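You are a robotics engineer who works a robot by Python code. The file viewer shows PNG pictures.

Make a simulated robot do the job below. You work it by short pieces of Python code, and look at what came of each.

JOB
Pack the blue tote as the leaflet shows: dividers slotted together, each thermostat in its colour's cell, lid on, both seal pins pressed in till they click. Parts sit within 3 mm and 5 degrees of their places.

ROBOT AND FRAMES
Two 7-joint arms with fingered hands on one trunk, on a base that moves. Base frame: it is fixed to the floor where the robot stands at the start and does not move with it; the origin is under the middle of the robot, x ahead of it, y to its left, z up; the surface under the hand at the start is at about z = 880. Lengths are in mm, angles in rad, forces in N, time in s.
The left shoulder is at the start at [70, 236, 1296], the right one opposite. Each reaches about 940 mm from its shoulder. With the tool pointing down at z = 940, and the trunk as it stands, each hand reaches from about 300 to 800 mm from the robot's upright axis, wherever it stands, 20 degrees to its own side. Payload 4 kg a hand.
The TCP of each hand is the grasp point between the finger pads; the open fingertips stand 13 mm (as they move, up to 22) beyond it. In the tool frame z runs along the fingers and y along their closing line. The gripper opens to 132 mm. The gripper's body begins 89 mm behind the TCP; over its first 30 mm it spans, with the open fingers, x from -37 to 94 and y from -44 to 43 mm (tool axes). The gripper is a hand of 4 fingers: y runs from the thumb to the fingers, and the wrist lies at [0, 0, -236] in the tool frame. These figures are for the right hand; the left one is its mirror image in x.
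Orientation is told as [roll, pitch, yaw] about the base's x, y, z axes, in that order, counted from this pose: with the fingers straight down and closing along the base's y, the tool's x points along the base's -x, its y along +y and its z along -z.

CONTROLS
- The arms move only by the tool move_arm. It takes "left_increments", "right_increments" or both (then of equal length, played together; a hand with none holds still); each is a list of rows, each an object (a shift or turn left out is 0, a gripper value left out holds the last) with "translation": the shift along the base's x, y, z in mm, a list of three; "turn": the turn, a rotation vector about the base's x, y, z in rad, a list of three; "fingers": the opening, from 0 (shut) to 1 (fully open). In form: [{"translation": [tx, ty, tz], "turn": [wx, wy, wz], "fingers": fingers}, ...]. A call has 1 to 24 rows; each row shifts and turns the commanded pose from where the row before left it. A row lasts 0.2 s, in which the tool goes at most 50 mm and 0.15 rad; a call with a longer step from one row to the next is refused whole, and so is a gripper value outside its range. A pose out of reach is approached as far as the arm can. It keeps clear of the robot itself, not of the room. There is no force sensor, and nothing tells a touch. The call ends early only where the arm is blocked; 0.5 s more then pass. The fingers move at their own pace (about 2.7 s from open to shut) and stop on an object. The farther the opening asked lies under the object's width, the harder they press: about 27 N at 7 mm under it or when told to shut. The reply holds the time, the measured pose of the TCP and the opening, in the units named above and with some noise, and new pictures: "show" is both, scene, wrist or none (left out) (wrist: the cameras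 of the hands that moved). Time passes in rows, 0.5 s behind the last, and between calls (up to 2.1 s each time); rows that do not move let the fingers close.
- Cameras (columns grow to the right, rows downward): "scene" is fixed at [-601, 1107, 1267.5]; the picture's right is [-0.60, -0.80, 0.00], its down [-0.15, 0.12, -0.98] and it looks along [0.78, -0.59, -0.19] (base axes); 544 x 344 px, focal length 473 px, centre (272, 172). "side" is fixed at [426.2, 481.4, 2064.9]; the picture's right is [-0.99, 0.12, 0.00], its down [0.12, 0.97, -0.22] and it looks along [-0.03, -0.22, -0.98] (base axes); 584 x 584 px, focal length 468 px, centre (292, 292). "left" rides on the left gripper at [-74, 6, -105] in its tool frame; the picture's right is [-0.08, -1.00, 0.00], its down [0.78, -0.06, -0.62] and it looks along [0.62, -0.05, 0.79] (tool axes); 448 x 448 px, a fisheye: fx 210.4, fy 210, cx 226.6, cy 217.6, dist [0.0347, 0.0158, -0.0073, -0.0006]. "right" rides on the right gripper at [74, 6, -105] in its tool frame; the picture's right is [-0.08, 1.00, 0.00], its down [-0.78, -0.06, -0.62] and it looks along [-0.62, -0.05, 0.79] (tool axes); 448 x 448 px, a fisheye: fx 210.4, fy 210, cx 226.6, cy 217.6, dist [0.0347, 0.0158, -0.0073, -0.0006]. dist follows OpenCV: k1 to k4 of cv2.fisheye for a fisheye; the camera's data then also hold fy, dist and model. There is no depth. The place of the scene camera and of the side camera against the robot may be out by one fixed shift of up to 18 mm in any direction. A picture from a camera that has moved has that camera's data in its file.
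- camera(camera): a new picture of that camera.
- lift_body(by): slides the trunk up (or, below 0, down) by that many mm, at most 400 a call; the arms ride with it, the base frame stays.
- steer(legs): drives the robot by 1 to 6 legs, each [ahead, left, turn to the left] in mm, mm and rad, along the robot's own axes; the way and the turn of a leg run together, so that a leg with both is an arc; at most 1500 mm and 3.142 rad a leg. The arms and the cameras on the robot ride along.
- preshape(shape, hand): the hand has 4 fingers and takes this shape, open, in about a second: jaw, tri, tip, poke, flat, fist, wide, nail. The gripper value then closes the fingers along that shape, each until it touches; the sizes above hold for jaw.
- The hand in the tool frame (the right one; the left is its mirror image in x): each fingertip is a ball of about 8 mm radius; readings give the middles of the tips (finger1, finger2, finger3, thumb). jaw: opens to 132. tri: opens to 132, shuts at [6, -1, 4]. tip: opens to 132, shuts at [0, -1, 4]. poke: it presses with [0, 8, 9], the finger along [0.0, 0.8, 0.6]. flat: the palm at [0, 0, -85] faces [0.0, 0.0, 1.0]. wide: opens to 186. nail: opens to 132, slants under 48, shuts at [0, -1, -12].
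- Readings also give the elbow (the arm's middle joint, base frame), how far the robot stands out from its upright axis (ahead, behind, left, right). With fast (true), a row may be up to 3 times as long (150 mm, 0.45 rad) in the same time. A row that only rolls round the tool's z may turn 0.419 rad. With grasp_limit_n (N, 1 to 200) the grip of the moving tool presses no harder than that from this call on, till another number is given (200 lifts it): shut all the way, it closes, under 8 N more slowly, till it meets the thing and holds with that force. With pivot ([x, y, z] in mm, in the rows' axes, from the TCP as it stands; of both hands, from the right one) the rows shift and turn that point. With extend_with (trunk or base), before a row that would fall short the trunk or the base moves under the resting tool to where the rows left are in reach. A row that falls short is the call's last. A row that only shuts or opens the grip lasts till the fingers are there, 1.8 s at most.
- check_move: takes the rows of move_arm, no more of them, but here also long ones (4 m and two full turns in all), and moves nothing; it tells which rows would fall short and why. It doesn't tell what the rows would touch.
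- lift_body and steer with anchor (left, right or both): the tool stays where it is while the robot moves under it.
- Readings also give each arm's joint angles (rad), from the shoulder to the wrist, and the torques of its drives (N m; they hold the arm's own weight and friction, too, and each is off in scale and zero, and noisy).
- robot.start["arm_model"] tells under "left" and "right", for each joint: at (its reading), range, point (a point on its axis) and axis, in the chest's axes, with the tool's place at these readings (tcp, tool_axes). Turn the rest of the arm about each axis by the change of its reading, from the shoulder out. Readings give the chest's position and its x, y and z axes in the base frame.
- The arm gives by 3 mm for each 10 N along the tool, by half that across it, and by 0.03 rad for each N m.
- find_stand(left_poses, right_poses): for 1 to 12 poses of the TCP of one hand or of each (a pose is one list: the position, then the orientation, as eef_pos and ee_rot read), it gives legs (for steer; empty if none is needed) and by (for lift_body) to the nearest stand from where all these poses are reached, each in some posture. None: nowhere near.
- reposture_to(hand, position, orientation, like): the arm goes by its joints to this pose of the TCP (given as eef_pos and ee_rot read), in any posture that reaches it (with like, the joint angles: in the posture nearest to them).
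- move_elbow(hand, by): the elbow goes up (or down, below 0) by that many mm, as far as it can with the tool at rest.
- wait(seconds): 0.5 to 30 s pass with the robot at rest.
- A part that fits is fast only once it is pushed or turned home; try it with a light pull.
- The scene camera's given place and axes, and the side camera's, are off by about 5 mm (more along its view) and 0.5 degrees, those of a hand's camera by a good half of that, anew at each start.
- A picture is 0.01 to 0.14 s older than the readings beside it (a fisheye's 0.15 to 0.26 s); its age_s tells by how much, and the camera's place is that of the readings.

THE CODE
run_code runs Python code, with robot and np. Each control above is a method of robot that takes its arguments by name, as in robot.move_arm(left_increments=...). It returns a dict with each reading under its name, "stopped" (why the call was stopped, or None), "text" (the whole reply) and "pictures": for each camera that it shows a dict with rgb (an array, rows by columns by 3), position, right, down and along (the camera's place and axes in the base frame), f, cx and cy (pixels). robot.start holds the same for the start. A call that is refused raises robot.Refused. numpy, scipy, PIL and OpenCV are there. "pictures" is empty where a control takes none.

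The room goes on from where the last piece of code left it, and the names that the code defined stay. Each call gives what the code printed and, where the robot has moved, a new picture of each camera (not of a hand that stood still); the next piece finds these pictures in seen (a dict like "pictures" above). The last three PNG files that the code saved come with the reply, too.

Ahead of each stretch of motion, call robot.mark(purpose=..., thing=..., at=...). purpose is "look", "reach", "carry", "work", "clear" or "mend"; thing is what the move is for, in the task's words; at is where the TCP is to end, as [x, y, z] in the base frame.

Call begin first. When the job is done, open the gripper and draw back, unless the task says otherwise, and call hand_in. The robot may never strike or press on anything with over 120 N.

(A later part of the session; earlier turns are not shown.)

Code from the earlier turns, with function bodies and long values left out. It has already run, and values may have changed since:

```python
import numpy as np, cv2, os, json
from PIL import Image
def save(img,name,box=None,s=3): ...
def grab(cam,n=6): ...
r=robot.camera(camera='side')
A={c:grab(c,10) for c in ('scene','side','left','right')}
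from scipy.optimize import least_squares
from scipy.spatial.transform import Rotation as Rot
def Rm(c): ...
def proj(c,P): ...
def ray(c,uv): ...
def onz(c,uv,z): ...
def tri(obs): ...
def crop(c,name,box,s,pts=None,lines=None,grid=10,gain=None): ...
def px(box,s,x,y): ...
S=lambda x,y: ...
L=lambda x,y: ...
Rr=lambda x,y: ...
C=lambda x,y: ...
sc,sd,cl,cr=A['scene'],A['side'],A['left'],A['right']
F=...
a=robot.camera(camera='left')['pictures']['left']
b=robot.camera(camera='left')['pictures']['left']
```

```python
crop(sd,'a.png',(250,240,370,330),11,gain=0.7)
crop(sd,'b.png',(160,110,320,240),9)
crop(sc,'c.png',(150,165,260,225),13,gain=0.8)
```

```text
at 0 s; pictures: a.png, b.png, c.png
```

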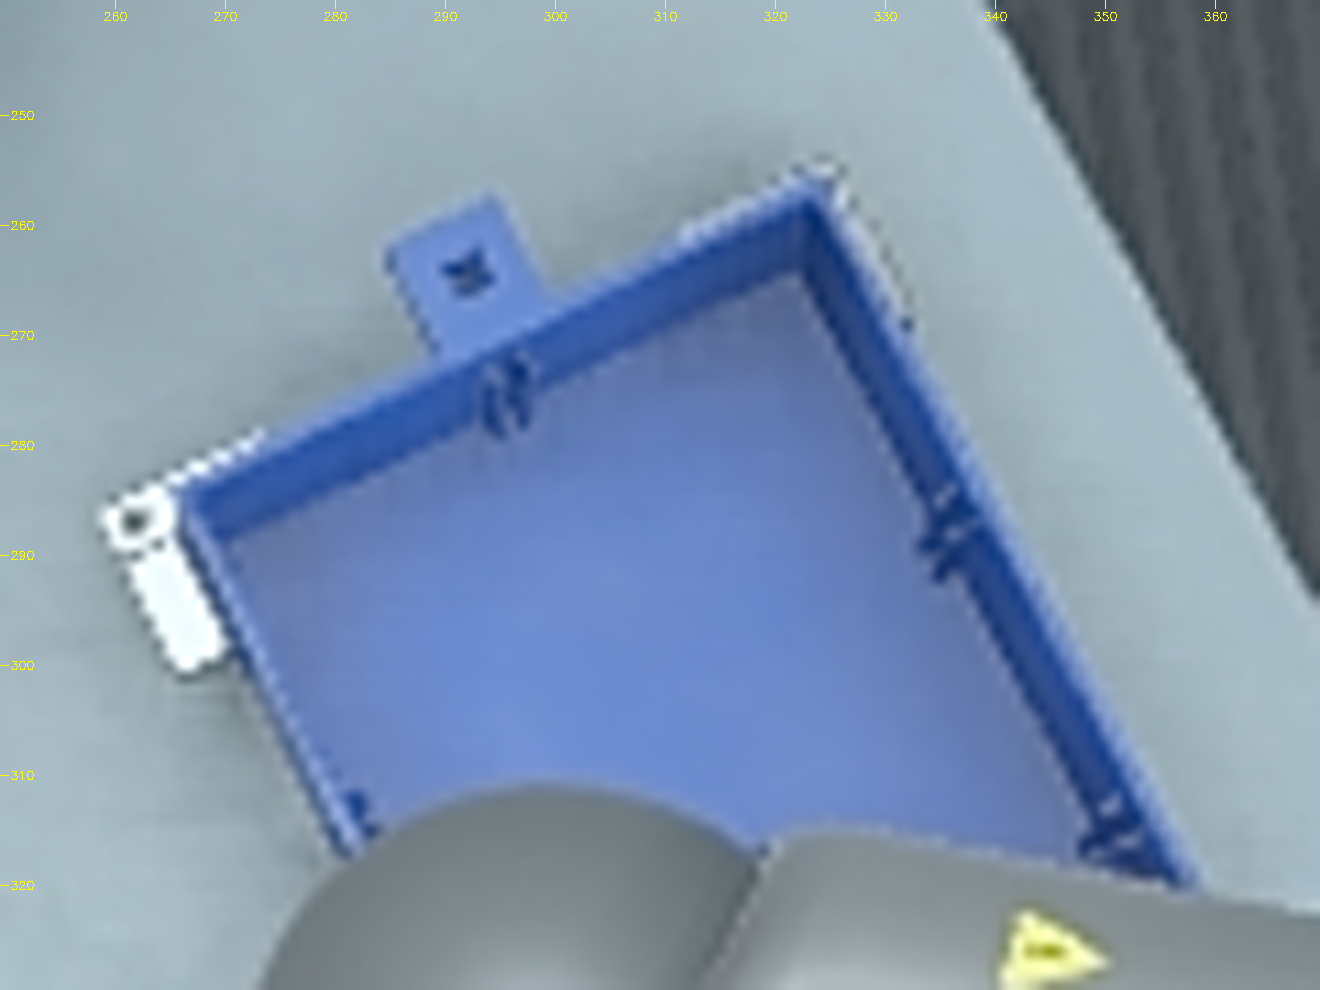

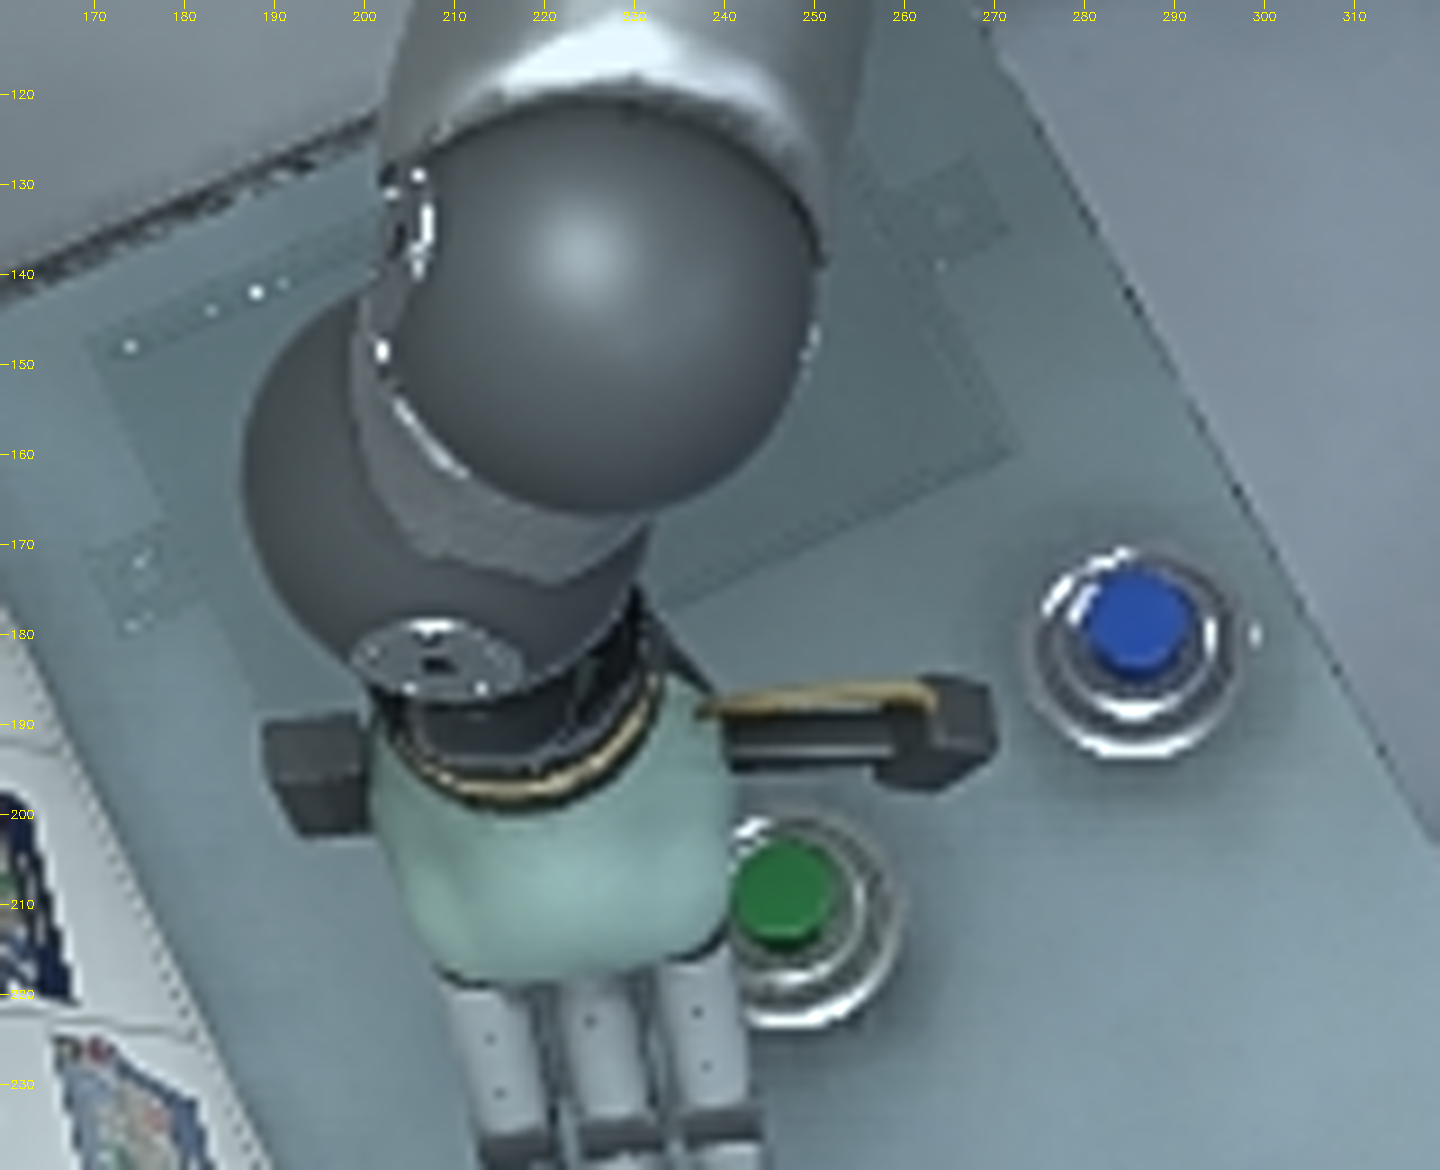

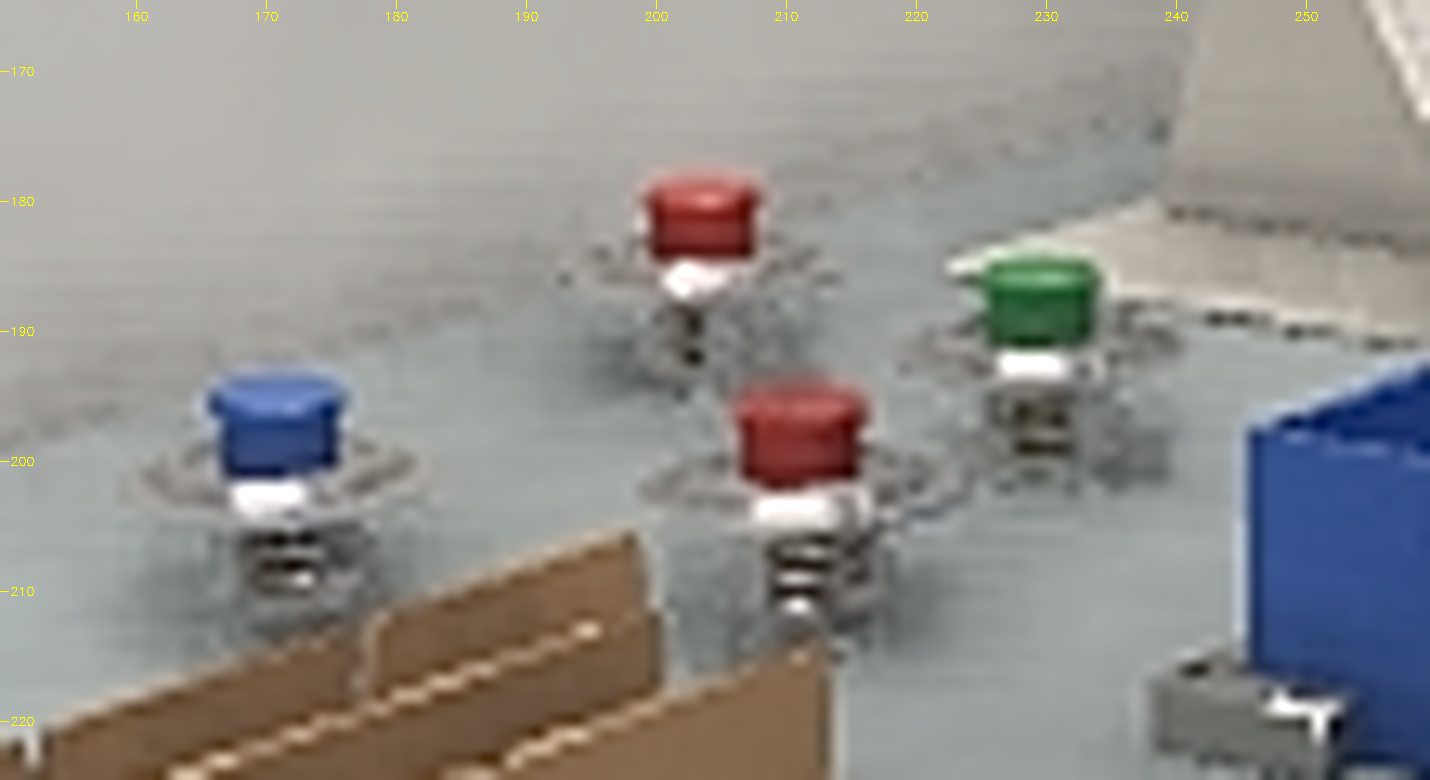

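```python
R0=np.diag([-1.,1,-1])
def toolR(rpy): return Rot.from_euler('xyz',rpy).as_matrix()@R0
st=robot.start
tips={h:np.array(st[h+'_eef_pos'])+np.array(st[h+'_fingertips'])@toolR(st[h+'_ee_rot']).T for h in('left','right')}
print(tips)
allt=np.vstack([tips['left'],tips['right']])
crop(sc,'a.png',(185,85,345,145),10,pts=allt,gain=.6)
crop(sd,'b.png',(200,220,320,435),6,pts=allt,gain=.8)
crop(cl,'c.png',(60,130,400,300),4.5,pts=tips['left'],gain=.5)
```

```text
{'left': array([[ 452.7,  525.9, 1141.1],
       [ 431.1,  527.4, 1142.2],
       [ 406.9,  526.5, 1141.5],
       [ 430.1,  376.5, 1143.2]]), 'right': array([[ 492.2,  165.3, 1093.5],
       [ 514.9,  165.1, 1093. ],
       [ 537.1,  165. , 1093.8],
       [ 514.3,   16.2, 1093.9]])}
at 0 s; pictures: a.png, b.png, c.png
```

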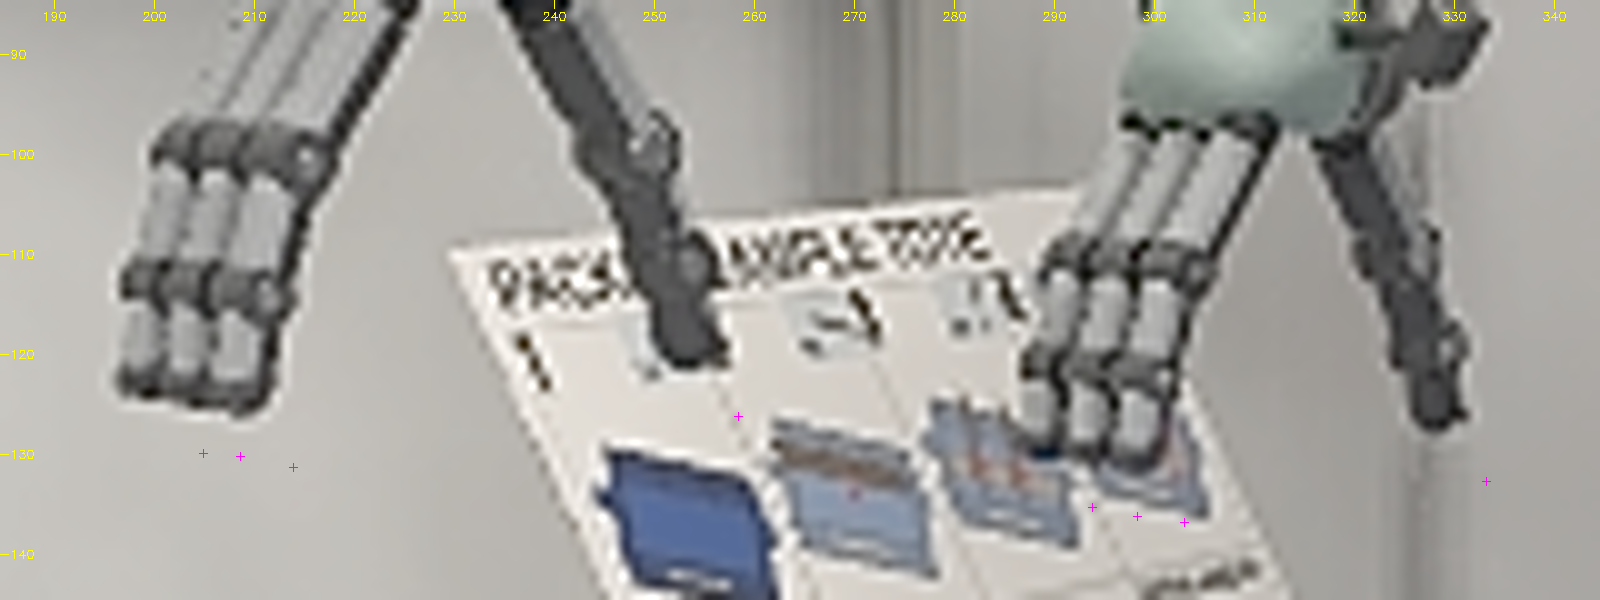

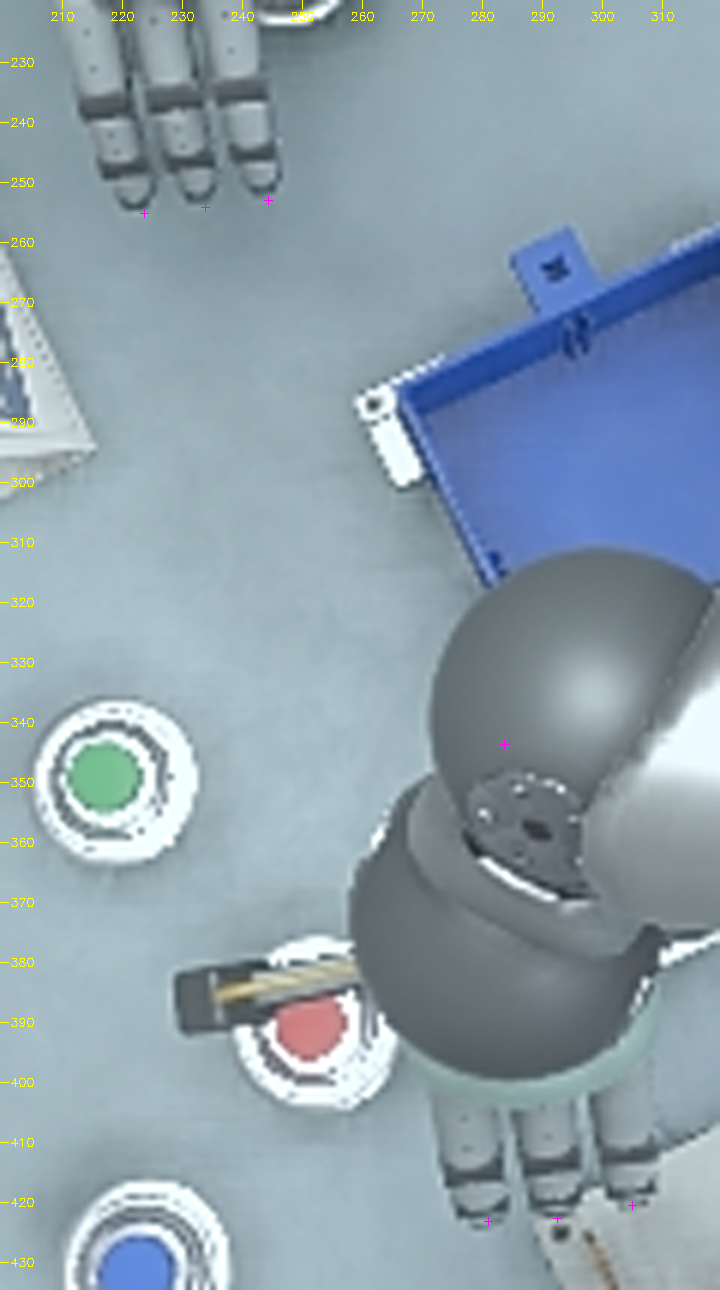

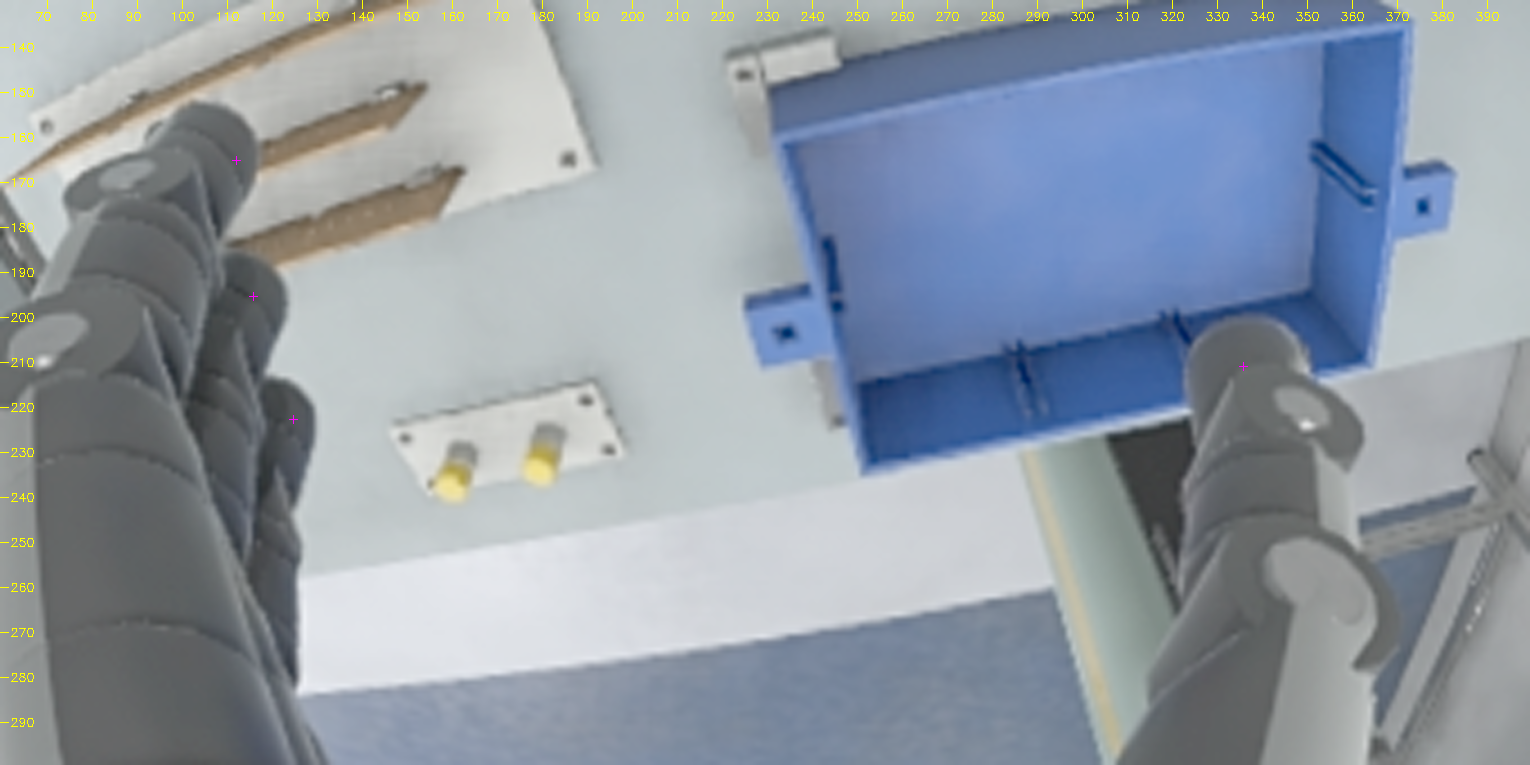

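```python
import copy
from scipy.sparse import lil_matrix
VIEWS={}   # name -> (camname, dict)
OBS=[]     # (view, point, uv, sigma)
KNOWN={}   # point -> (xyz, sigma)
TOOLOBS=[] # (camname, xyz in nominal camera frame, uv, sigma)
CAL={k:np.zeros(6) for k in('scene','side','left','right')}
VD={}; PT={}
def corr(cam,c,cal=None,vd=None):
    cal=CAL[cam] if cal is None else cal
    d=dict(c); M=Rm(c); p=np.array(c['position'],float)
    if vd is not None:
        Q=Rot.from_rotvec(vd[3:]*1e-3).as_matrix(); M=M@Q.T; p=p+vd[:3]
    p=p+M.T@cal[:3]; M=Rot.from_rotvec(cal[3:]*1e-3).as_matrix().T@M
    d['position']=p; d['right'],d['down'],d['along']=M; return d
def V(n): cam,c=VIEWS[n]; return corr(cam,c,None,VD.get(n))
def addobs(view,box,s,d,sig=.5):
    global OBS
    for k,xy in d.items():
        OBS=[o for o in OBS if not(o[0]==view and o[1]==k)]
        OBS.append((view,k,px(box,s,*xy[:2]),xy[2] if len(xy)>2 else sig))
EXTRA=[]
def BA(verbose=True):
    from collections import Counter
    cnt=Counter(o[1] for o in OBS)
    pn=[k for k in cnt if cnt[k]>=2 or k in KNOWN]
    hv=[n for n,(cam,c) in VIEWS.items() if cam in('left','right')]
    cn=list(CAL)
    for k in pn:
        if k not in PT: PT[k]=np.array(KNOWN[k][0],float) if k in KNOWN else tri([(V(o[0]),o[2]) for o in OBS if o[1]==k])[0]
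    x0=np.concatenate([CAL[c] for c in cn]+[VD.get(n,np.zeros(6)) for n in hv]+[PT[k] for k in pn])
    byv={n:[o for o in OBS if o[0]==n and o[1] in pn] for n in VIEWS}
    def un(x):
        cal={c:x[6*i:6*i+6] for i,c in enumerate(cn)}; o=24
        vd={n:x[o+6*i:o+6*i+6] for i,n in enumerate(hv)}; o+=6*len(hv)
        return cal,vd,{k:x[o+3*i:o+3*i+3] for i,k in enumerate(pn)}
    def f(x):
        cal,vd,pt=un(x); r=[]
        for n,(cam,c) in VIEWS.items():
            ob=byv[n]
            if not ob: continue
            cc=corr(cam,c,cal[cam],vd.get(n))
            r.append(((proj(cc,[pt[o[1]] for o in ob])-np.array([o[2] for o in ob]))/np.array([o[3] for o in ob])[:,None]).ravel())
        for cam,c,P,uv,sg in TOOLOBS: r.append((proj(corr(cam,c,cal[cam]),P)-uv)/sg)
        for c in cn: r.append(cal[c]/(np.array([11,11,13,7,7,7.]) if c in('scene','side') else np.array([2,2,3,4,4,4.])))
        for n in hv: r.append(vd[n]/np.array([.5,.5,.5,1.5,1.5,1.5]))
        for k in pn:
            if k in KNOWN: r.append((pt[k]-KNOWN[k][0])/KNOWN[k][1])
        for e in EXTRA: r.append(np.atleast_1d(e(pt)))
        return np.concatenate(r)
    s=least_squares(f,x0,loss='soft_l1',f_scale=2.)
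    cal,vd,pt=un(s.x); CAL.update(cal); VD.update(vd); PT.update(pt)
    try: sd_=un(np.sqrt(np.diag(np.linalg.inv(s.jac.T@s.jac))))
    except Exception: sd_=None
    if verbose:
        print('rms',np.sqrt(np.mean(s.fun**2)))
        for c in cn: print(c,CAL[c],sd_[0][c])
        for n in hv: print(n,VD[n])
        for k in pn:
            if k not in KNOWN: print(k,PT[k],'+-',sd_[2][k],[(o[0],np.round(proj(V(o[0]),PT[k])-o[2],1).tolist()) for o in OBS if o[1]==k and np.abs(proj(V(o[0]),PT[k])-o[2]).max()>1])
VIEWS.update(sc=('scene',sc),sd=('side',sd),l0=('left',cl),r0=('right',cr))
addobs('l0',(210,105),8,dict(toteFL=(170,441),toteFR=(1313,236),toteNR=(1245,853),toteNL=(333,1046),holeL=(197,793),holeR=(1329,566),clFL=(124,332),clFR=(1224,135)))
addobs('l0',(50,0),4,dict(blueL=(466,43),redN=(702,255),greenL=(1029,108),greenR=(1561,576,.8),blueR=(1543,764,.8),pinA=(519,937),pinB=(441,952),longR=(467,487,.8),longL=(46,684,1),rkFR=(468,460),rkNR=(544,661),rkFL=(81,632),ppFL=(400,909),ppFR=(561,875),ppNR=(580,918),midR=(420,594,.8),nearR=(454,669,.8)))
addobs('sc',(230,170),11,dict(toteFL=(178,310),toteFR=(700,120),toteNR=(1238,197),toteNL=(775,408),holeL=(430,368,.8),holeR=(985,148,.8),clFL=(133,511),greenR=(1172,72)))
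addobs('sc',(110,195),9,dict(rkFL=(112,511),rkNL=(406,598),rkNR=(1066,311),ppFL=(1103,572),ppNL=(1221,602),ppNR=(1471,465),pinB=(1229,437),pinA=(1352,375),longL=(143,323),longR=(797,101),midL=(388,304),midR=(812,155),nearL=(511,329),nearR=(930,177)))
addobs('sc',(150,165),13,dict(blueL=(277,393),redN=(801,397),greenL=(1042,271),redF=(702,189)))
addobs('sc',(100,90),4,dict(blueR=(1105,357)))
addobs('sd',(250,240),11,dict(holeR=(468,272),toteNR=(815,172),toteFR=(172,497),clFR=(133,521)))
addobs('sd',(160,110),9,dict(blueR=(1137,618),greenR=(783,888)))
addobs('sd',(140,310),5,dict(blueL=(413,612),redN=(558,403),greenL=(388,196),redF=(127,270),pinA=(1279,474),pinB=(1331,572),longR=(790,578,.8),longL=(1023,1066,.8),rkFR=(767,578),rkNR=(952,482),rkFL=(999,1059),rkNL=(1189,957),ppFL=(1317,637),ppNL=(1378,602),ppFR=(1212,437),ppNR=(1272,405),midL=(1062,940,.8),nearL=(1142,898,.8)))
addobs('r0',(0,0),3.5,dict(redN=(1526,503,.8),greenL=(1350,620,.8),greenR=(551,405),blueR=(329,164),toteFR=(1146,308),holeR=(1031,87),clFR=(1081,323)))
nomL=np.array([[-23,74,5],[0,74,5],[23,74,5],[0,-76,4.]]); nomR=nomL*[-1,1,1]
for h,nom in(('left',nomL),('right',nomR)):
    for i in range(4): KNOWN[h[0]+'tip%d'%i]=(np.array(st[h+'_eef_pos'])+toolR(st[h+'_ee_rot'])@nom[i],1.)
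addobs('sc',(185,85),10,dict(ltip0=(143,368),ltip1=(188,375),ltip2=(238,385),ltip3=(690,338),rtip2=(1043,437),rtip1=(1090,442),rtip0=(1138,448),rtip3=(1437,407)),.9)
addobs('sd',(200,220),6,dict(rtip2=(134,190),rtip1=(198,182),rtip0=(262,175),ltip0=(482,1203),ltip1=(555,1194),ltip2=(630,1186)),.8)
addobs('l0',(60,130),4.5,dict(ltip0=(208,152),ltip1=(243,295),ltip2=(281,415),ltip3=(1245,371)),1.5)
EXTRA=[lambda p:(np.array([p[k][2] for k in('toteFL','toteFR','toteNL','holeL','holeR')])-p['toteNR'][2])/.7,
 lambda p:(np.array([p[k][2] for k in('blueL','redN','greenL','redF','greenR')])-p['blueR'][2])/.7,
 lambda p:(np.array([p[k][2] for k in('rkFL','rkFR','rkNL')])-p['rkNR'][2])/.5]
BA()
```

```text
rms 0.5679461833959273
scene [ 1.  11.2 -4.  -7.7  9.4  4.1] [3.7 4.2 5.2 3.1 2.7 2.4]
side [ 2.1  3.5  6.3 -5.4 -0.4  5. ] [4.1 3.8 3.  3.5 4.  2.5]
left [ 1.  -0.3  2.5 -1.3  1.3 -3.8] [0.9 0.9 1.  3.  2.5 2.6]
right [-0.3  0.4  5.5 -1.4  1.1 -0.1] [1.4 1.3 1.5 3.7 3.  3. ]
l0 [-0.  -0.1 -0.1  0.1  0.2  0.5]
r0 [ 0.1 -0.  -0.1  0.1 -0.2  0.1]
toteFL [377.8 441.2 946.1] +- [1.2 1.  1.4] []
toteFR [457.8 213.3 946.5] +- [1.  1.1 1.3] []
toteNR [305.5 158.1 946.4] +- [1.3 1.4 1.3] []
toteNL [224.  386.8 946.4] +- [1.7 1.2 1.4] []
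holeL [296.3 427.9 946.4] +- [1.5 1.1 1.4] []
holeR [386.1 172.6 946.3] +- [1.1 1.1 1.4] []
clFL [382.7 450.9 896.7] +- [1.3 1.1 1.8] []
clFR [468.4 207.7 898.2] +- [1.1 1.1 1.9] []
blueL [596.7 547.  926.6] +- [1.3 1.2 1.5] []
redN [519.9 461.  926.6] +- [1.1 0.9 1.5] []
greenL [591.5 354.2 926.8] +- [1.2 1.  1.5] []
greenR [483.8   2.5 926.6] +- [1.3 1.7 1.5] []
blueR [372.9 -66.8 926.7] +- [1.4 2.  1.4] []
pinA [185.1 536.3 914.4] +- [1.8 1.3 1.8] []
pinB [168.5 583.4 914.1] +- [1.9 1.4 1.8] []
longR [429.5 549.8 930.4] +- [1.6 1.7 1.9] [('l0', [-3.6, 0.5]), ('sd', [-3.6, -1.1])]
longL [345.6 772.4 933.8] +- [1.9 1.9 1.8] []
rkFR [432.5 554.8 886.9] +- [1.2 1.2 1.7] []
rkNR [337.7 521.6 886.9] +- [1.4 1.1 1.7] []
rkFL [352.9 780.4 886.9] +- [1.6 1.9 1.7] []
ppFL [174.5 614.7 886.8] +- [1.9 1.5 1.9] []
ppFR [208.8 516.1 886.8] +- [2.2 1.3 3.5] []
ppNR [177.4 505.4 886.7] +- [1.8 1.3 1.9] []
midR [386.  568.6 928.7] +- [1.7 1.8 1.8] [('l0', [-1.4, -0.6])]
nearR [351.2 554.4 928.2] +- [1.7 1.4 1.7] []
rkNL [258.5 747.7 886.9] +- [2.  1.8 1.7] []
ppNL [142.8 602.8 886.8] +- [2.1 1.6 2. ] []
midL [320.3 722.3 935. ] +- [2.1 1.8 1.9] []
nearL [281.9 708.7 936.2] +- [2.2 1.8 1.9] []
redF [718.4 372.8 926.7] +- [1.8 1.4 1.6] []
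at 0 s; pictures: none, as the robot has not moved
```

```python
def Rz(deg): return Rot.from_euler('z',deg,degrees=True)
CMD={h:dict(p=np.array(st[h+'_eef_pos'],float),R=Rot.identity(),g=1.) for h in('left','right')}
def chk(h,wps):
    p=CMD[h]['p'].copy(); R=CMD[h]['R']; rows=[]
    for w in wps:
        q=np.array(w[0],float); Q=Rz(w[1]) if np.isscalar(w[1]) else w[1]
        rows.append(dict(translation=(q-p).tolist(),turn=(Q*R.inv()).as_rotvec().tolist())); p=q; R=Q
    r=robot.check_move(**{h+'_increments':rows}); print(r['text']); return r
r=chk('left',[((387,661,990),109.5),((387,661,920),109.5),((387,661,1020),109.5),((341,300,1020),109.5),((341,300,920),109.5),((341,300,1020),109.5),((353,645,1020),109.5),((353,645,920),109.5),((353,645,1020),109.5),((328,337,1020),19.5),((328,337,920),19.5)])
print(r.keys())
r=chk('left',[((387,661,990),-70.5),((387,661,920),-70.5),((387,661,1020),-70.5),((341,300,1020),-70.5),((341,300,920),-70.5)])
r=chk('left',[((718,373,990),19.5),((718,373,920),19.5),((718,373,1000),19.5),((352,386,1000),19.5),((352,386,920),19.5),((352,386,1000),19.5),((330,213,1000),19.5),((330,213,920),19.5),((330,213,1000),19.5),((168,583,1000),19.5),((168,583,910),19.5),((168,583,1000),19.5),((386,172,1000),19.5),((386,172,960),19.5)])
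r=chk('right',[((484,2,990),19.5),((484,2,920),19.5),((484,2,1000),19.5),((378,313,1000),19.5),((378,313,920),19.5),((378,313,1000),19.5),((304,287,1000),19.5),((304,287,920),19.5),((304,287,1000),19.5),((525,-160,1000),19.5),((525,-160,900),19.5),((525,-160,1000),19.5),((341,300,1000),109.5),((341,300,960),109.5)])
```

```text
every row is in reach
left fingertips at the last pose, as now bent (base frame): [[323.0, 413.0, 917.0], [301.0, 405.0, 917.0], [279.0, 398.0, 917.0], [351.0, 264.0, 918.0]]
dict_keys(['stopped', 'text', 'every row is in reach', 'left fingertips at the last pose, as now bent (base frame)', 'pictures'])
left hand would fall short: row 1, 2, 3, 4, 5 (row 1: joint 2, 7 at its end (1 is at the shoulder); short by 153.0 mm and 0.716 rad; the last pose is in reach with the trunk moved by 50.0 mm; with extend_with the robot looks for a place from which the rows are in reach)
left fingertips at the last pose, as now bent (base frame): [[416.0, 302.0, 917.0], [408.0, 323.0, 917.0], [401.0, 345.0, 917.0], [267.0, 273.0, 918.0]]
left hand would fall short: row 1, 2, 3, 4, 7, 9, 10, 11, 12, 13 (row 1: joint 1, 2 at its end (1 is at the shoulder); short by 82.0 mm and 0.087 rad; another posture of the arm reaches the last pose; with extend_with the robot looks for a place from which the rows are in reach)
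left fingertips at the last pose, as now bent (base frame): [[381.0, 248.0, 957.0], [359.0, 240.0, 957.0], [337.0, 233.0, 957.0], [409.0, 99.0, 958.0]]
right hand would fall short: row 4, 5, 6, 7, 8, 9, 10, 13, 14 (row 4: joint 2, 5 at its end (1 is at the shoulder); short by 103.0 mm and 0.0 rad; no clear posture reaches the last pose from here; it does with the base 0.0 mm ahead and 100.0 to the left; it does with the tool turned by [0.489, 0.175, 0.0] rad about the base axes; with extend_with the robot looks for a place from which the rows are in reach)
right fingertips at the last pose, as now bent (base frame): [[277.0, 252.0, 957.0], [269.0, 273.0, 957.0], [262.0, 295.0, 957.0], [410.0, 323.0, 958.0]]
at 0 s; pictures: scene, side
```

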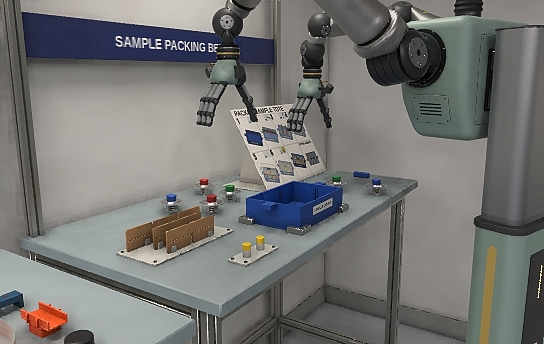

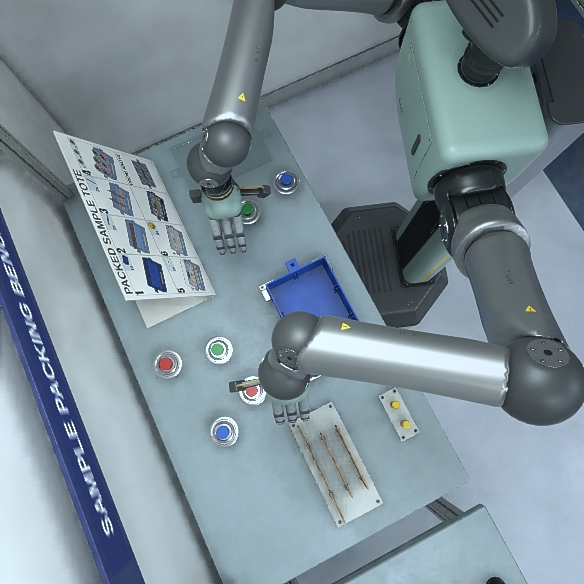

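```python
AM=st['arm_model']
def fk(h,q,full=False):
    m=AM[h]; R=np.eye(3); t=np.zeros(3); pts=[]; axs=[]
    for i in range(7):
        a=np.array(m['axis'][i]); a=a/np.linalg.norm(a); p=np.array(m['point'][i])
        pts.append(R@p+t); axs.append(R@a)
        K=np.array([[0,-a[2],a[1]],[a[2],0,-a[0]],[-a[1],a[0],0]]); d=q[i]-m['at'][i]
        Q=np.eye(3)+np.sin(d)*K+(1-np.cos(d))*K@K
        t=t+R@(p-Q@p); R=R@Q
    P=R@np.array(m['tcp'])+t; T=R@np.array(m['tool_axes']).T
    return (P,T,np.array(pts),np.array(axs)) if full else (P,T)
def ik(h,P,T,q0,n=80):
    rg=np.array(AM[h]['range']); q=np.array(q0,float); mid=rg.mean(1); half=(rg[:,1]-rg[:,0])/2
    for it in range(n):
        p,Tt,pts,axs=fk(h,q,True)
        e=np.r_[(P-p)/300,Rot.from_matrix(T@Tt.T).as_rotvec()]
        J=np.vstack([np.cross(axs,p-pts).T/300,axs.T])
        Ji=J.T@np.linalg.inv(J@J.T+2e-3*np.eye(6))
        m=half-np.abs(q-mid); g=-np.sign(q-mid)*np.exp(-m/.2)
        dq=Ji@e+(np.eye(7)-np.linalg.pinv(J)@J)@g*(.25 if it<n-8 else 0)
        dq*=min(1,.4/max(np.abs(dq).max(),1e-9)); q=np.clip(q+dq,rg[:,0],rg[:,1])
    p,Tt,pts,axs=fk(h,q,True)
    return q,np.linalg.norm(P-p)+300*np.linalg.norm(Rot.from_matrix(T@Tt.T).as_rotvec()),(half-np.abs(q-mid)).min(),pts[3]
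def evalstand(h,poses,bx,by,hd,up,q0):
    q=np.array(q0); out=[]
    for nm,p,yaw in poses:
        P=Rz(-hd).apply(np.array(p,float)-[bx,by,0])-[4,0,1293+up]; T=Rz(yaw-hd).as_matrix()@R0
        q,e,m,el=ik(h,P,T,q,40); out.append((nm,round(e),round(m,2),np.round(q,2).tolist(),np.round(el).tolist()))
    return out
LP=[('long',(387,661,920),109.5),('longUp',(387,661,1020),109.5),('tote',(341,300,1020),109.5),('toteD',(341,300,920),109.5),('sh',(353,645,920),109.5),('shR',(354,263,1020),19.5),('shR',(354,263,920),19.5),('redF',(718,373,990),19.5),('redF',(718,373,920),19.5),('blueL',(597,547,920),19.5),('cFL',(352,386,1000),19.5),('cNR',(330,213,1000),19.5),('cNL',(278,360,1000),19.5),('pinB',(168,583,910),19.5),('hR',(386,172,1000),19.5),('hL',(296,428,1000),19.5)]
RP=[('greenR',(484,2,920),19.5),('blueR',(373,-67,920),19.5),('cFR',(404,239,1000),19.5),('cNM',(304,287,1000),19.5),('cNMd',(304,287,920),19.5),('lid',(525,-160,900),19.5),('lidT',(341,300,1000),109.5),('lidT',(341,300,960),109.5)]
for stand in[(0,0,0,0),(0,0,20,0),(0,0,20,100),(-30,85,20,100)]:
    print('STAND',stand)
    for o in evalstand('left',LP,*stand,AM['left']['at']): print(' L',o)
    for o in evalstand('right',RP,*stand,AM['right']['at']): print(' R',o)
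```

```text
1.21, -1.18, 0.48, 1.43], [357.0, -75.0, 101.0])
 R ('cNM', 195, np.float64(0.0), [1.98, -0.4, -1.8, 1.32, -1.18, 0.43, 1.67], [351.0, -75.0, 116.0])
 R ('cNMd', 214, np.float64(0.0), [1.61, -0.4, -1.81, 1.2, -1.33, 0.13, 1.53], [374.0, -74.0, 5.0])
 R ('lid', 0, np.float64(0.38), [1.77, 0.48, -2.13, 1.71, -1.09, 0.11, 0.88], [384.0, -374.0, 47.0])
 R ('lidT', 223, np.float64(0.0), [1.97, -0.4, -1.86, 1.18, -1.17, 0.49, -0.01], [353.0, -75.0, 111.0])
 R ('lidT', 233, np.float64(0.0), [1.79, -0.4, -1.86, 1.13, -1.26, 0.34, -0.08], [368.0, -75.0, 59.0])
STAND (0, 0, 20, 0)
 L ('long', 0, np.float64(0.02), [-1.14, 2.47, 0.3, 1.26, -0.67, 0.59, -0.93], [330.0, 441.0, 92.0])
 L ('longUp', 0, np.float64(0.13), [-0.95, 2.44, 0.38, 1.28, -0.95, 0.65, -1.08], [304.0, 449.0, 137.0])
 L ('tote', 0, np.float64(0.02), [-0.95, 2.55, 0.94, 2.21, -1.07, 0.26, -0.06], [322.0, 406.0, 162.0])
 L ('toteD', 30, np.float64(0.0), [-1.15, 2.57, 0.84, 2.14, -0.96, 0.03, -0.1], [352.0, 402.0, 107.0])
 L ('sh', 0, np.float64(0.1), [-1.05, 2.38, 0.3, 1.43, -0.72, 0.48, -0.94], [303.0, 466.0, 105.0])
 L ('shR', 25, np.float64(0.0), [-1.06, 2.57, 1.08, 2.18, -1.14, 0.25, -1.56], [339.0, 399.0, 140.0])
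 L ('shR', 95, np.float64(0.0), [-1.15, 2.57, 0.92, 2.11, -0.99, 0.03, -1.59], [352.0, 401.0, 109.0])
 L ('redF', 536, np.float64(0.0), [-1.15, 2.57, 0.52, 0.89, -0.68, 0.85, -1.94], [350.0, 409.0, 99.0])
 L ('redF', 560, np.float64(0.0), [-1.15, 2.57, 0.52, 0.89, -0.6, 0.76, -1.91], [350.0, 409.0, 99.0])
 L ('blueL', 339, np.float64(0.0), [-1.15, 2.57, 0.32, 0.87, -0.49, 0.85, -2.11], [349.0, 414.0, 96.0])
 L ('cFL', 0, np.float64(0.12), [-0.91, 2.44, 0.73, 2.09, -1.01, 0.26, -1.9], [300.0, 440.0, 155.0])
 L ('cNR', 75, np.float64(0.0), [-1.15, 2.57, 1.19, 2.25, -1.19, 0.16, -1.38], [351.0, 397.0, 117.0])
 L ('cNL', 0, np.float64(0.15), [-0.81, 2.36, 0.69, 2.36, -1.01, 0.16, -1.76], [271.0, 464.0, 163.0])
 L ('pinB', 0, np.float64(0.09), [-0.53, 1.55, 0.31, 1.99, -1.38, -0.1, -2.75], [93.0, 580.0, -11.0])
 L ('hR', 181, np.float64(0.0), [-1.15, 2.57, 1.24, 2.07, -1.2, 0.19, -1.41], [351.0, 397.0, 118.0])
 L ('hL', 0, np.float64(0.28), [-0.75, 2.29, 0.55, 2.2, -1.0, 0.22, -2.01], [250.0, 483.0, 160.0])
 R ('greenR', 0, np.float64(0.37), [1.85, 0.56, -2.14, 2.01, -1.1, 0.04, 1.4], [366.0, -401.0, 69.0])
 R ('blueR', 0, np.float64(0.07), [1.86, 0.71, -2.18, 2.44, -1.13, -0.16, 1.64], [340.0, -444.0, 63.0])
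 R ('cFR', 0, np.float64(0.29), [2.0, -0.11, -2.03, 1.61, -1.04, 0.41, 1.74], [382.0, -172.0, 132.0])
 R ('cNM', 0, np.float64(0.09), [2.0, -0.31, -1.92, 1.59, -1.08, 0.4, 1.94], [363.0, -105.0, 125.0])
 R ('cNMd', 0, np.float64(0.07), [1.75, -0.33, -1.95, 1.51, -1.14, 0.2, 1.86], [382.0, -99.0, 48.0])
 R ('lid', 0, np.float64(0.28), [1.8, 1.04, -2.15, 2.02, -1.18, -0.05, 0.94], [262.0, -525.0, 29.0])
 R ('lidT', 0, np.float64(0.09), [1.98, -0.31, -1.96, 1.47, -1.09, 0.44, 0.25], [365.0, -104.0, 118.0])
 R ('lidT', 0, np.float64(0.08), [1.86, -0.32, -1.97, 1.44, -1.12, 0.34, 0.22], [376.0, -101.0, 82.0])
STAND (0, 0, 20, 100)
 L ('long', 176, np.float64(0.0), [-1.15, 2.56, 0.16, 1.19, -0.34, 0.56, -0.73], [345.0, 420.0, 93.0])
 L ('longUp', 0, np.float64(0.02), [-1.13, 2.47, 0.29, 1.26, -0.67, 0.59, -0.93], [330.0, 441.0, 93.0])
 L ('tote', 30, np.float64(0.0), [-1.15, 2.57, 0.84, 2.14, -0.96, 0.03, -0.1], [352.0, 402.0, 107.0])
 L ('toteD', 181, np.float64(0.0), [-1.15, 2.57, 0.65, 2.03, -0.72, -0.11, -0.14], [351.0, 406.0, 102.0])
 L ('sh', 116, np.float64(0.0), [-1.15, 2.5, 0.16, 1.33, -0.38, 0.46, -0.77], [334.0, 438.0, 88.0])
 L ('shR', 95, np.float64(0.0), [-1.15, 2.57, 0.92, 2.11, -0.99, 0.03, -1.59], [352.0, 401.0, 109.0])
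 L ('shR', 231, np.float64(0.0), [-1.15, 2.57, 0.73, 2.02, -0.77, -0.11, -1.63], [352.0, 404.0, 104.0])
 L ('redF', 577, np.float64(0.0), [-1.15, 2.57, 0.52, 0.89, -0.57, 0.72, -1.9], [350.0, 409.0, 99.0])
 L ('redF', 628, np.float64(0.0), [-1.15, 2.57, 0.52, 0.9, -0.5, 0.64, -1.88], [350.0, 409.0, 99.0])
 L ('blueL', 436, np.float64(0.0), [-1.15, 2.57, 0.31, 0.88, -0.36, 0.73, -2.05], [349.0, 414.0, 96.0])
 L ('cFL', 0, np.float64(0.04), [-1.11, 2.52, 0.62, 2.0, -0.82, 0.09, -1.91], [340.0, 419.0, 109.0])
 L ('cNR', 174, np.float64(0.0), [-1.15, 2.57, 0.95, 2.19, -0.98, -0.06, -1.42], [352.0, 400.0, 110.0])
 L ('cNL', 0, np.float64(0.09), [-1.06, 2.45, 0.57, 2.26, -0.82, -0.07, -1.81], [322.0, 440.0, 115.0])
 L ('pinB', 0, np.float64(0.21), [-0.94, 2.05, -0.0, 1.89, -0.55, 0.0, -2.58], [212.0, 542.0, 70.0])
 L ('hR', 266, np.float64(0.0), [-1.15, 2.57, 1.02, 2.04, -1.0, 0.01, -1.42], [352.0, 399.0, 112.0])
 L ('hL', 0, np.float64(0.15), [-1.0, 2.37, 0.47, 2.11, -0.79, 0.03, -2.02], [299.0, 464.0, 118.0])
 R ('greenR', 0, np.float64(0.41), [1.56, 0.55, -2.1, 1.84, -1.06, -0.14, 1.27], [376.0, -396.0, -19.0])
 R ('blueR', 0, np.float64(0.27), [1.49, 0.71, -2.13, 2.24, -1.11, -0.41, 1.45], [344.0, -446.0, -37.0])
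 R ('cFR', 0, np.float64(0.27), [1.73, -0.13, -2.04, 1.51, -1.09, 0.19, 1.65], [405.0, -166.0, 42.0])
 R ('cNM', 0, np.float64(0.07), [1.69, -0.33, -1.96, 1.48, -1.16, 0.15, 1.83], [384.0, -98.0, 27.0])
 R ('cNMd', 0, np.float64(0.07), [1.43, -0.33, -1.97, 1.31, -1.2, -0.04, 1.67], [380.0, -97.0, -56.0])
 R ('lid', 0, np.float64(0.42), [1.46, 1.0, -2.04, 1.84, -1.05, -0.2, 0.82], [276.0, -514.0, -37.0])
 R ('lidT', 0, np.float64(0.07), [1.68, -0.33, -1.98, 1.35, -1.16, 0.2, 0.14], [384.0, -98.0, 24.0])
 R ('lidT', 0, np.float64(0.07), [1.56, -0.34, -1.98, 1.27, -1.18, 0.11, 0.07], [384.0, -96.0, -16.0])
STAND (-30, 85, 20, 100)
 L ('long', 154, np.float64(0.0), [-1.15, 2.57, 0.3, 1.34, -0.47, 0.44, -0.66], [348.0, 414.0, 95.0])
 L ('longUp', 0, np.float64(0.02), [-1.13, 2.51, 0.45, 1.42, -0.77, 0.46, -0.8], [338.0, 427.0, 100.0])
 L ('tote', 175, np.float64(0.0), [-1.15, 2.57, 1.0, 2.08, -1.02, 0.04, 0.08], [352.0, 400.0, 111.0])
 L ('toteD', 298, np.float64(0.0), [-1.15, 2.57, 0.82, 2.01, -0.82, -0.11, 0.04], [352.0, 403.0, 106.0])
 L ('sh', 101, np.float64(0.0), [-1.15, 2.57, 0.28, 1.49, -0.46, 0.34, -0.64], [348.0, 415.0, 95.0])
 L ('shR', 236, np.float64(0.0), [-1.15, 2.57, 1.06, 2.05, -1.04, 0.05, -1.43], [351.0, 399.0, 113.0])
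 L ('shR', 350, np.float64(0.0), [-1.15, 2.57, 0.88, 2.0, -0.85, -0.11, -1.46], [352.0, 402.0, 108.0])
 L ('redF', 649, np.float64(0.0), [-1.15, 2.57, 0.64, 0.94, -0.67, 0.64, -1.85], [351.0, 406.0, 102.0])
 L ('redF', 695, np.float64(0.0), [-1.15, 2.57, 0.63, 0.96, -0.59, 0.56, -1.82], [351.0, 406.0, 102.0])
 L ('blueL', 471, np.float64(0.0), [-1.15, 2.57, 0.47, 0.96, -0.51, 0.63, -2.03], [350.0, 410.0, 98.0])
 L ('cFL', 96, np.float64(0.0), [-1.15, 2.57, 0.83, 1.98, -0.92, 0.07, -1.73], [352.0, 402.0, 106.0])
 L ('cNR', 313, np.float64(0.0), [-1.15, 2.57, 1.07, 2.13, -1.02, -0.04, -1.26], [351.0, 399.0, 113.0])
 L ('cNL', 68, np.float64(0.0), [-1.15, 2.57, 0.82, 2.23, -0.92, -0.07, -1.56], [352.0, 403.0, 106.0])
 L ('pinB', 0, np.float64(0.08), [-1.07, 2.2, 0.13, 2.06, -0.53, -0.13, -2.33], [264.0, 510.0, 75.0])
 L ('hR', 400, np.float64(0.0), [-1.15, 2.57, 1.11, 1.98, -1.02, 0.03, -1.28], [351.0, 398.0, 114.0])
 L ('hL', 0, np.float64(0.02), [-1.13, 2.55, 0.67, 2.13, -0.85, 0.0, -1.78], [347.0, 410.0, 108.0])
 R ('greenR', 0, np.float64(0.39), [1.55, 0.8, -2.08, 1.87, -1.07, -0.16, 1.04], [328.0, -467.0, -22.0])
 R ('blueR', 0, np.float64(0.27), [1.44, 1.07, -2.06, 2.25, -1.12, -0.41, 1.11], [255.0, -529.0, -40.0])
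 R ('cFR', 0, np.float64(0.41), [1.77, 0.11, -2.09, 1.74, -1.06, 0.12, 1.62], [410.0, -250.0, 55.0])
 R ('cNM', 0, np.float64(0.3), [1.77, -0.11, -2.03, 1.79, -1.07, 0.09, 1.89], [404.0, -173.0, 54.0])
 R ('cNMd', 0, np.float64(0.29), [1.53, -0.11, -2.05, 1.65, -1.1, -0.08, 1.76], [407.0, -173.0, -29.0])
 R ('lid', 0, np.float64(0.43), [1.45, 1.16, -2.02, 1.74, -1.03, -0.13, 0.56], [228.0, -545.0, -33.0])
 R ('lidT', 0, np.float64(0.31), [1.75, -0.09, -2.04, 1.68, -1.07, 0.14, 0.2], [406.0, -178.0, 50.0])
 R ('lidT', 0, np.float64(0.3), [1.64, -0.1, -2.05, 1.61, -1.08, 0.06, 0.15], [409.0, -176.0, 12.0])
at 0 s; pictures: none, as the robot has not moved
```

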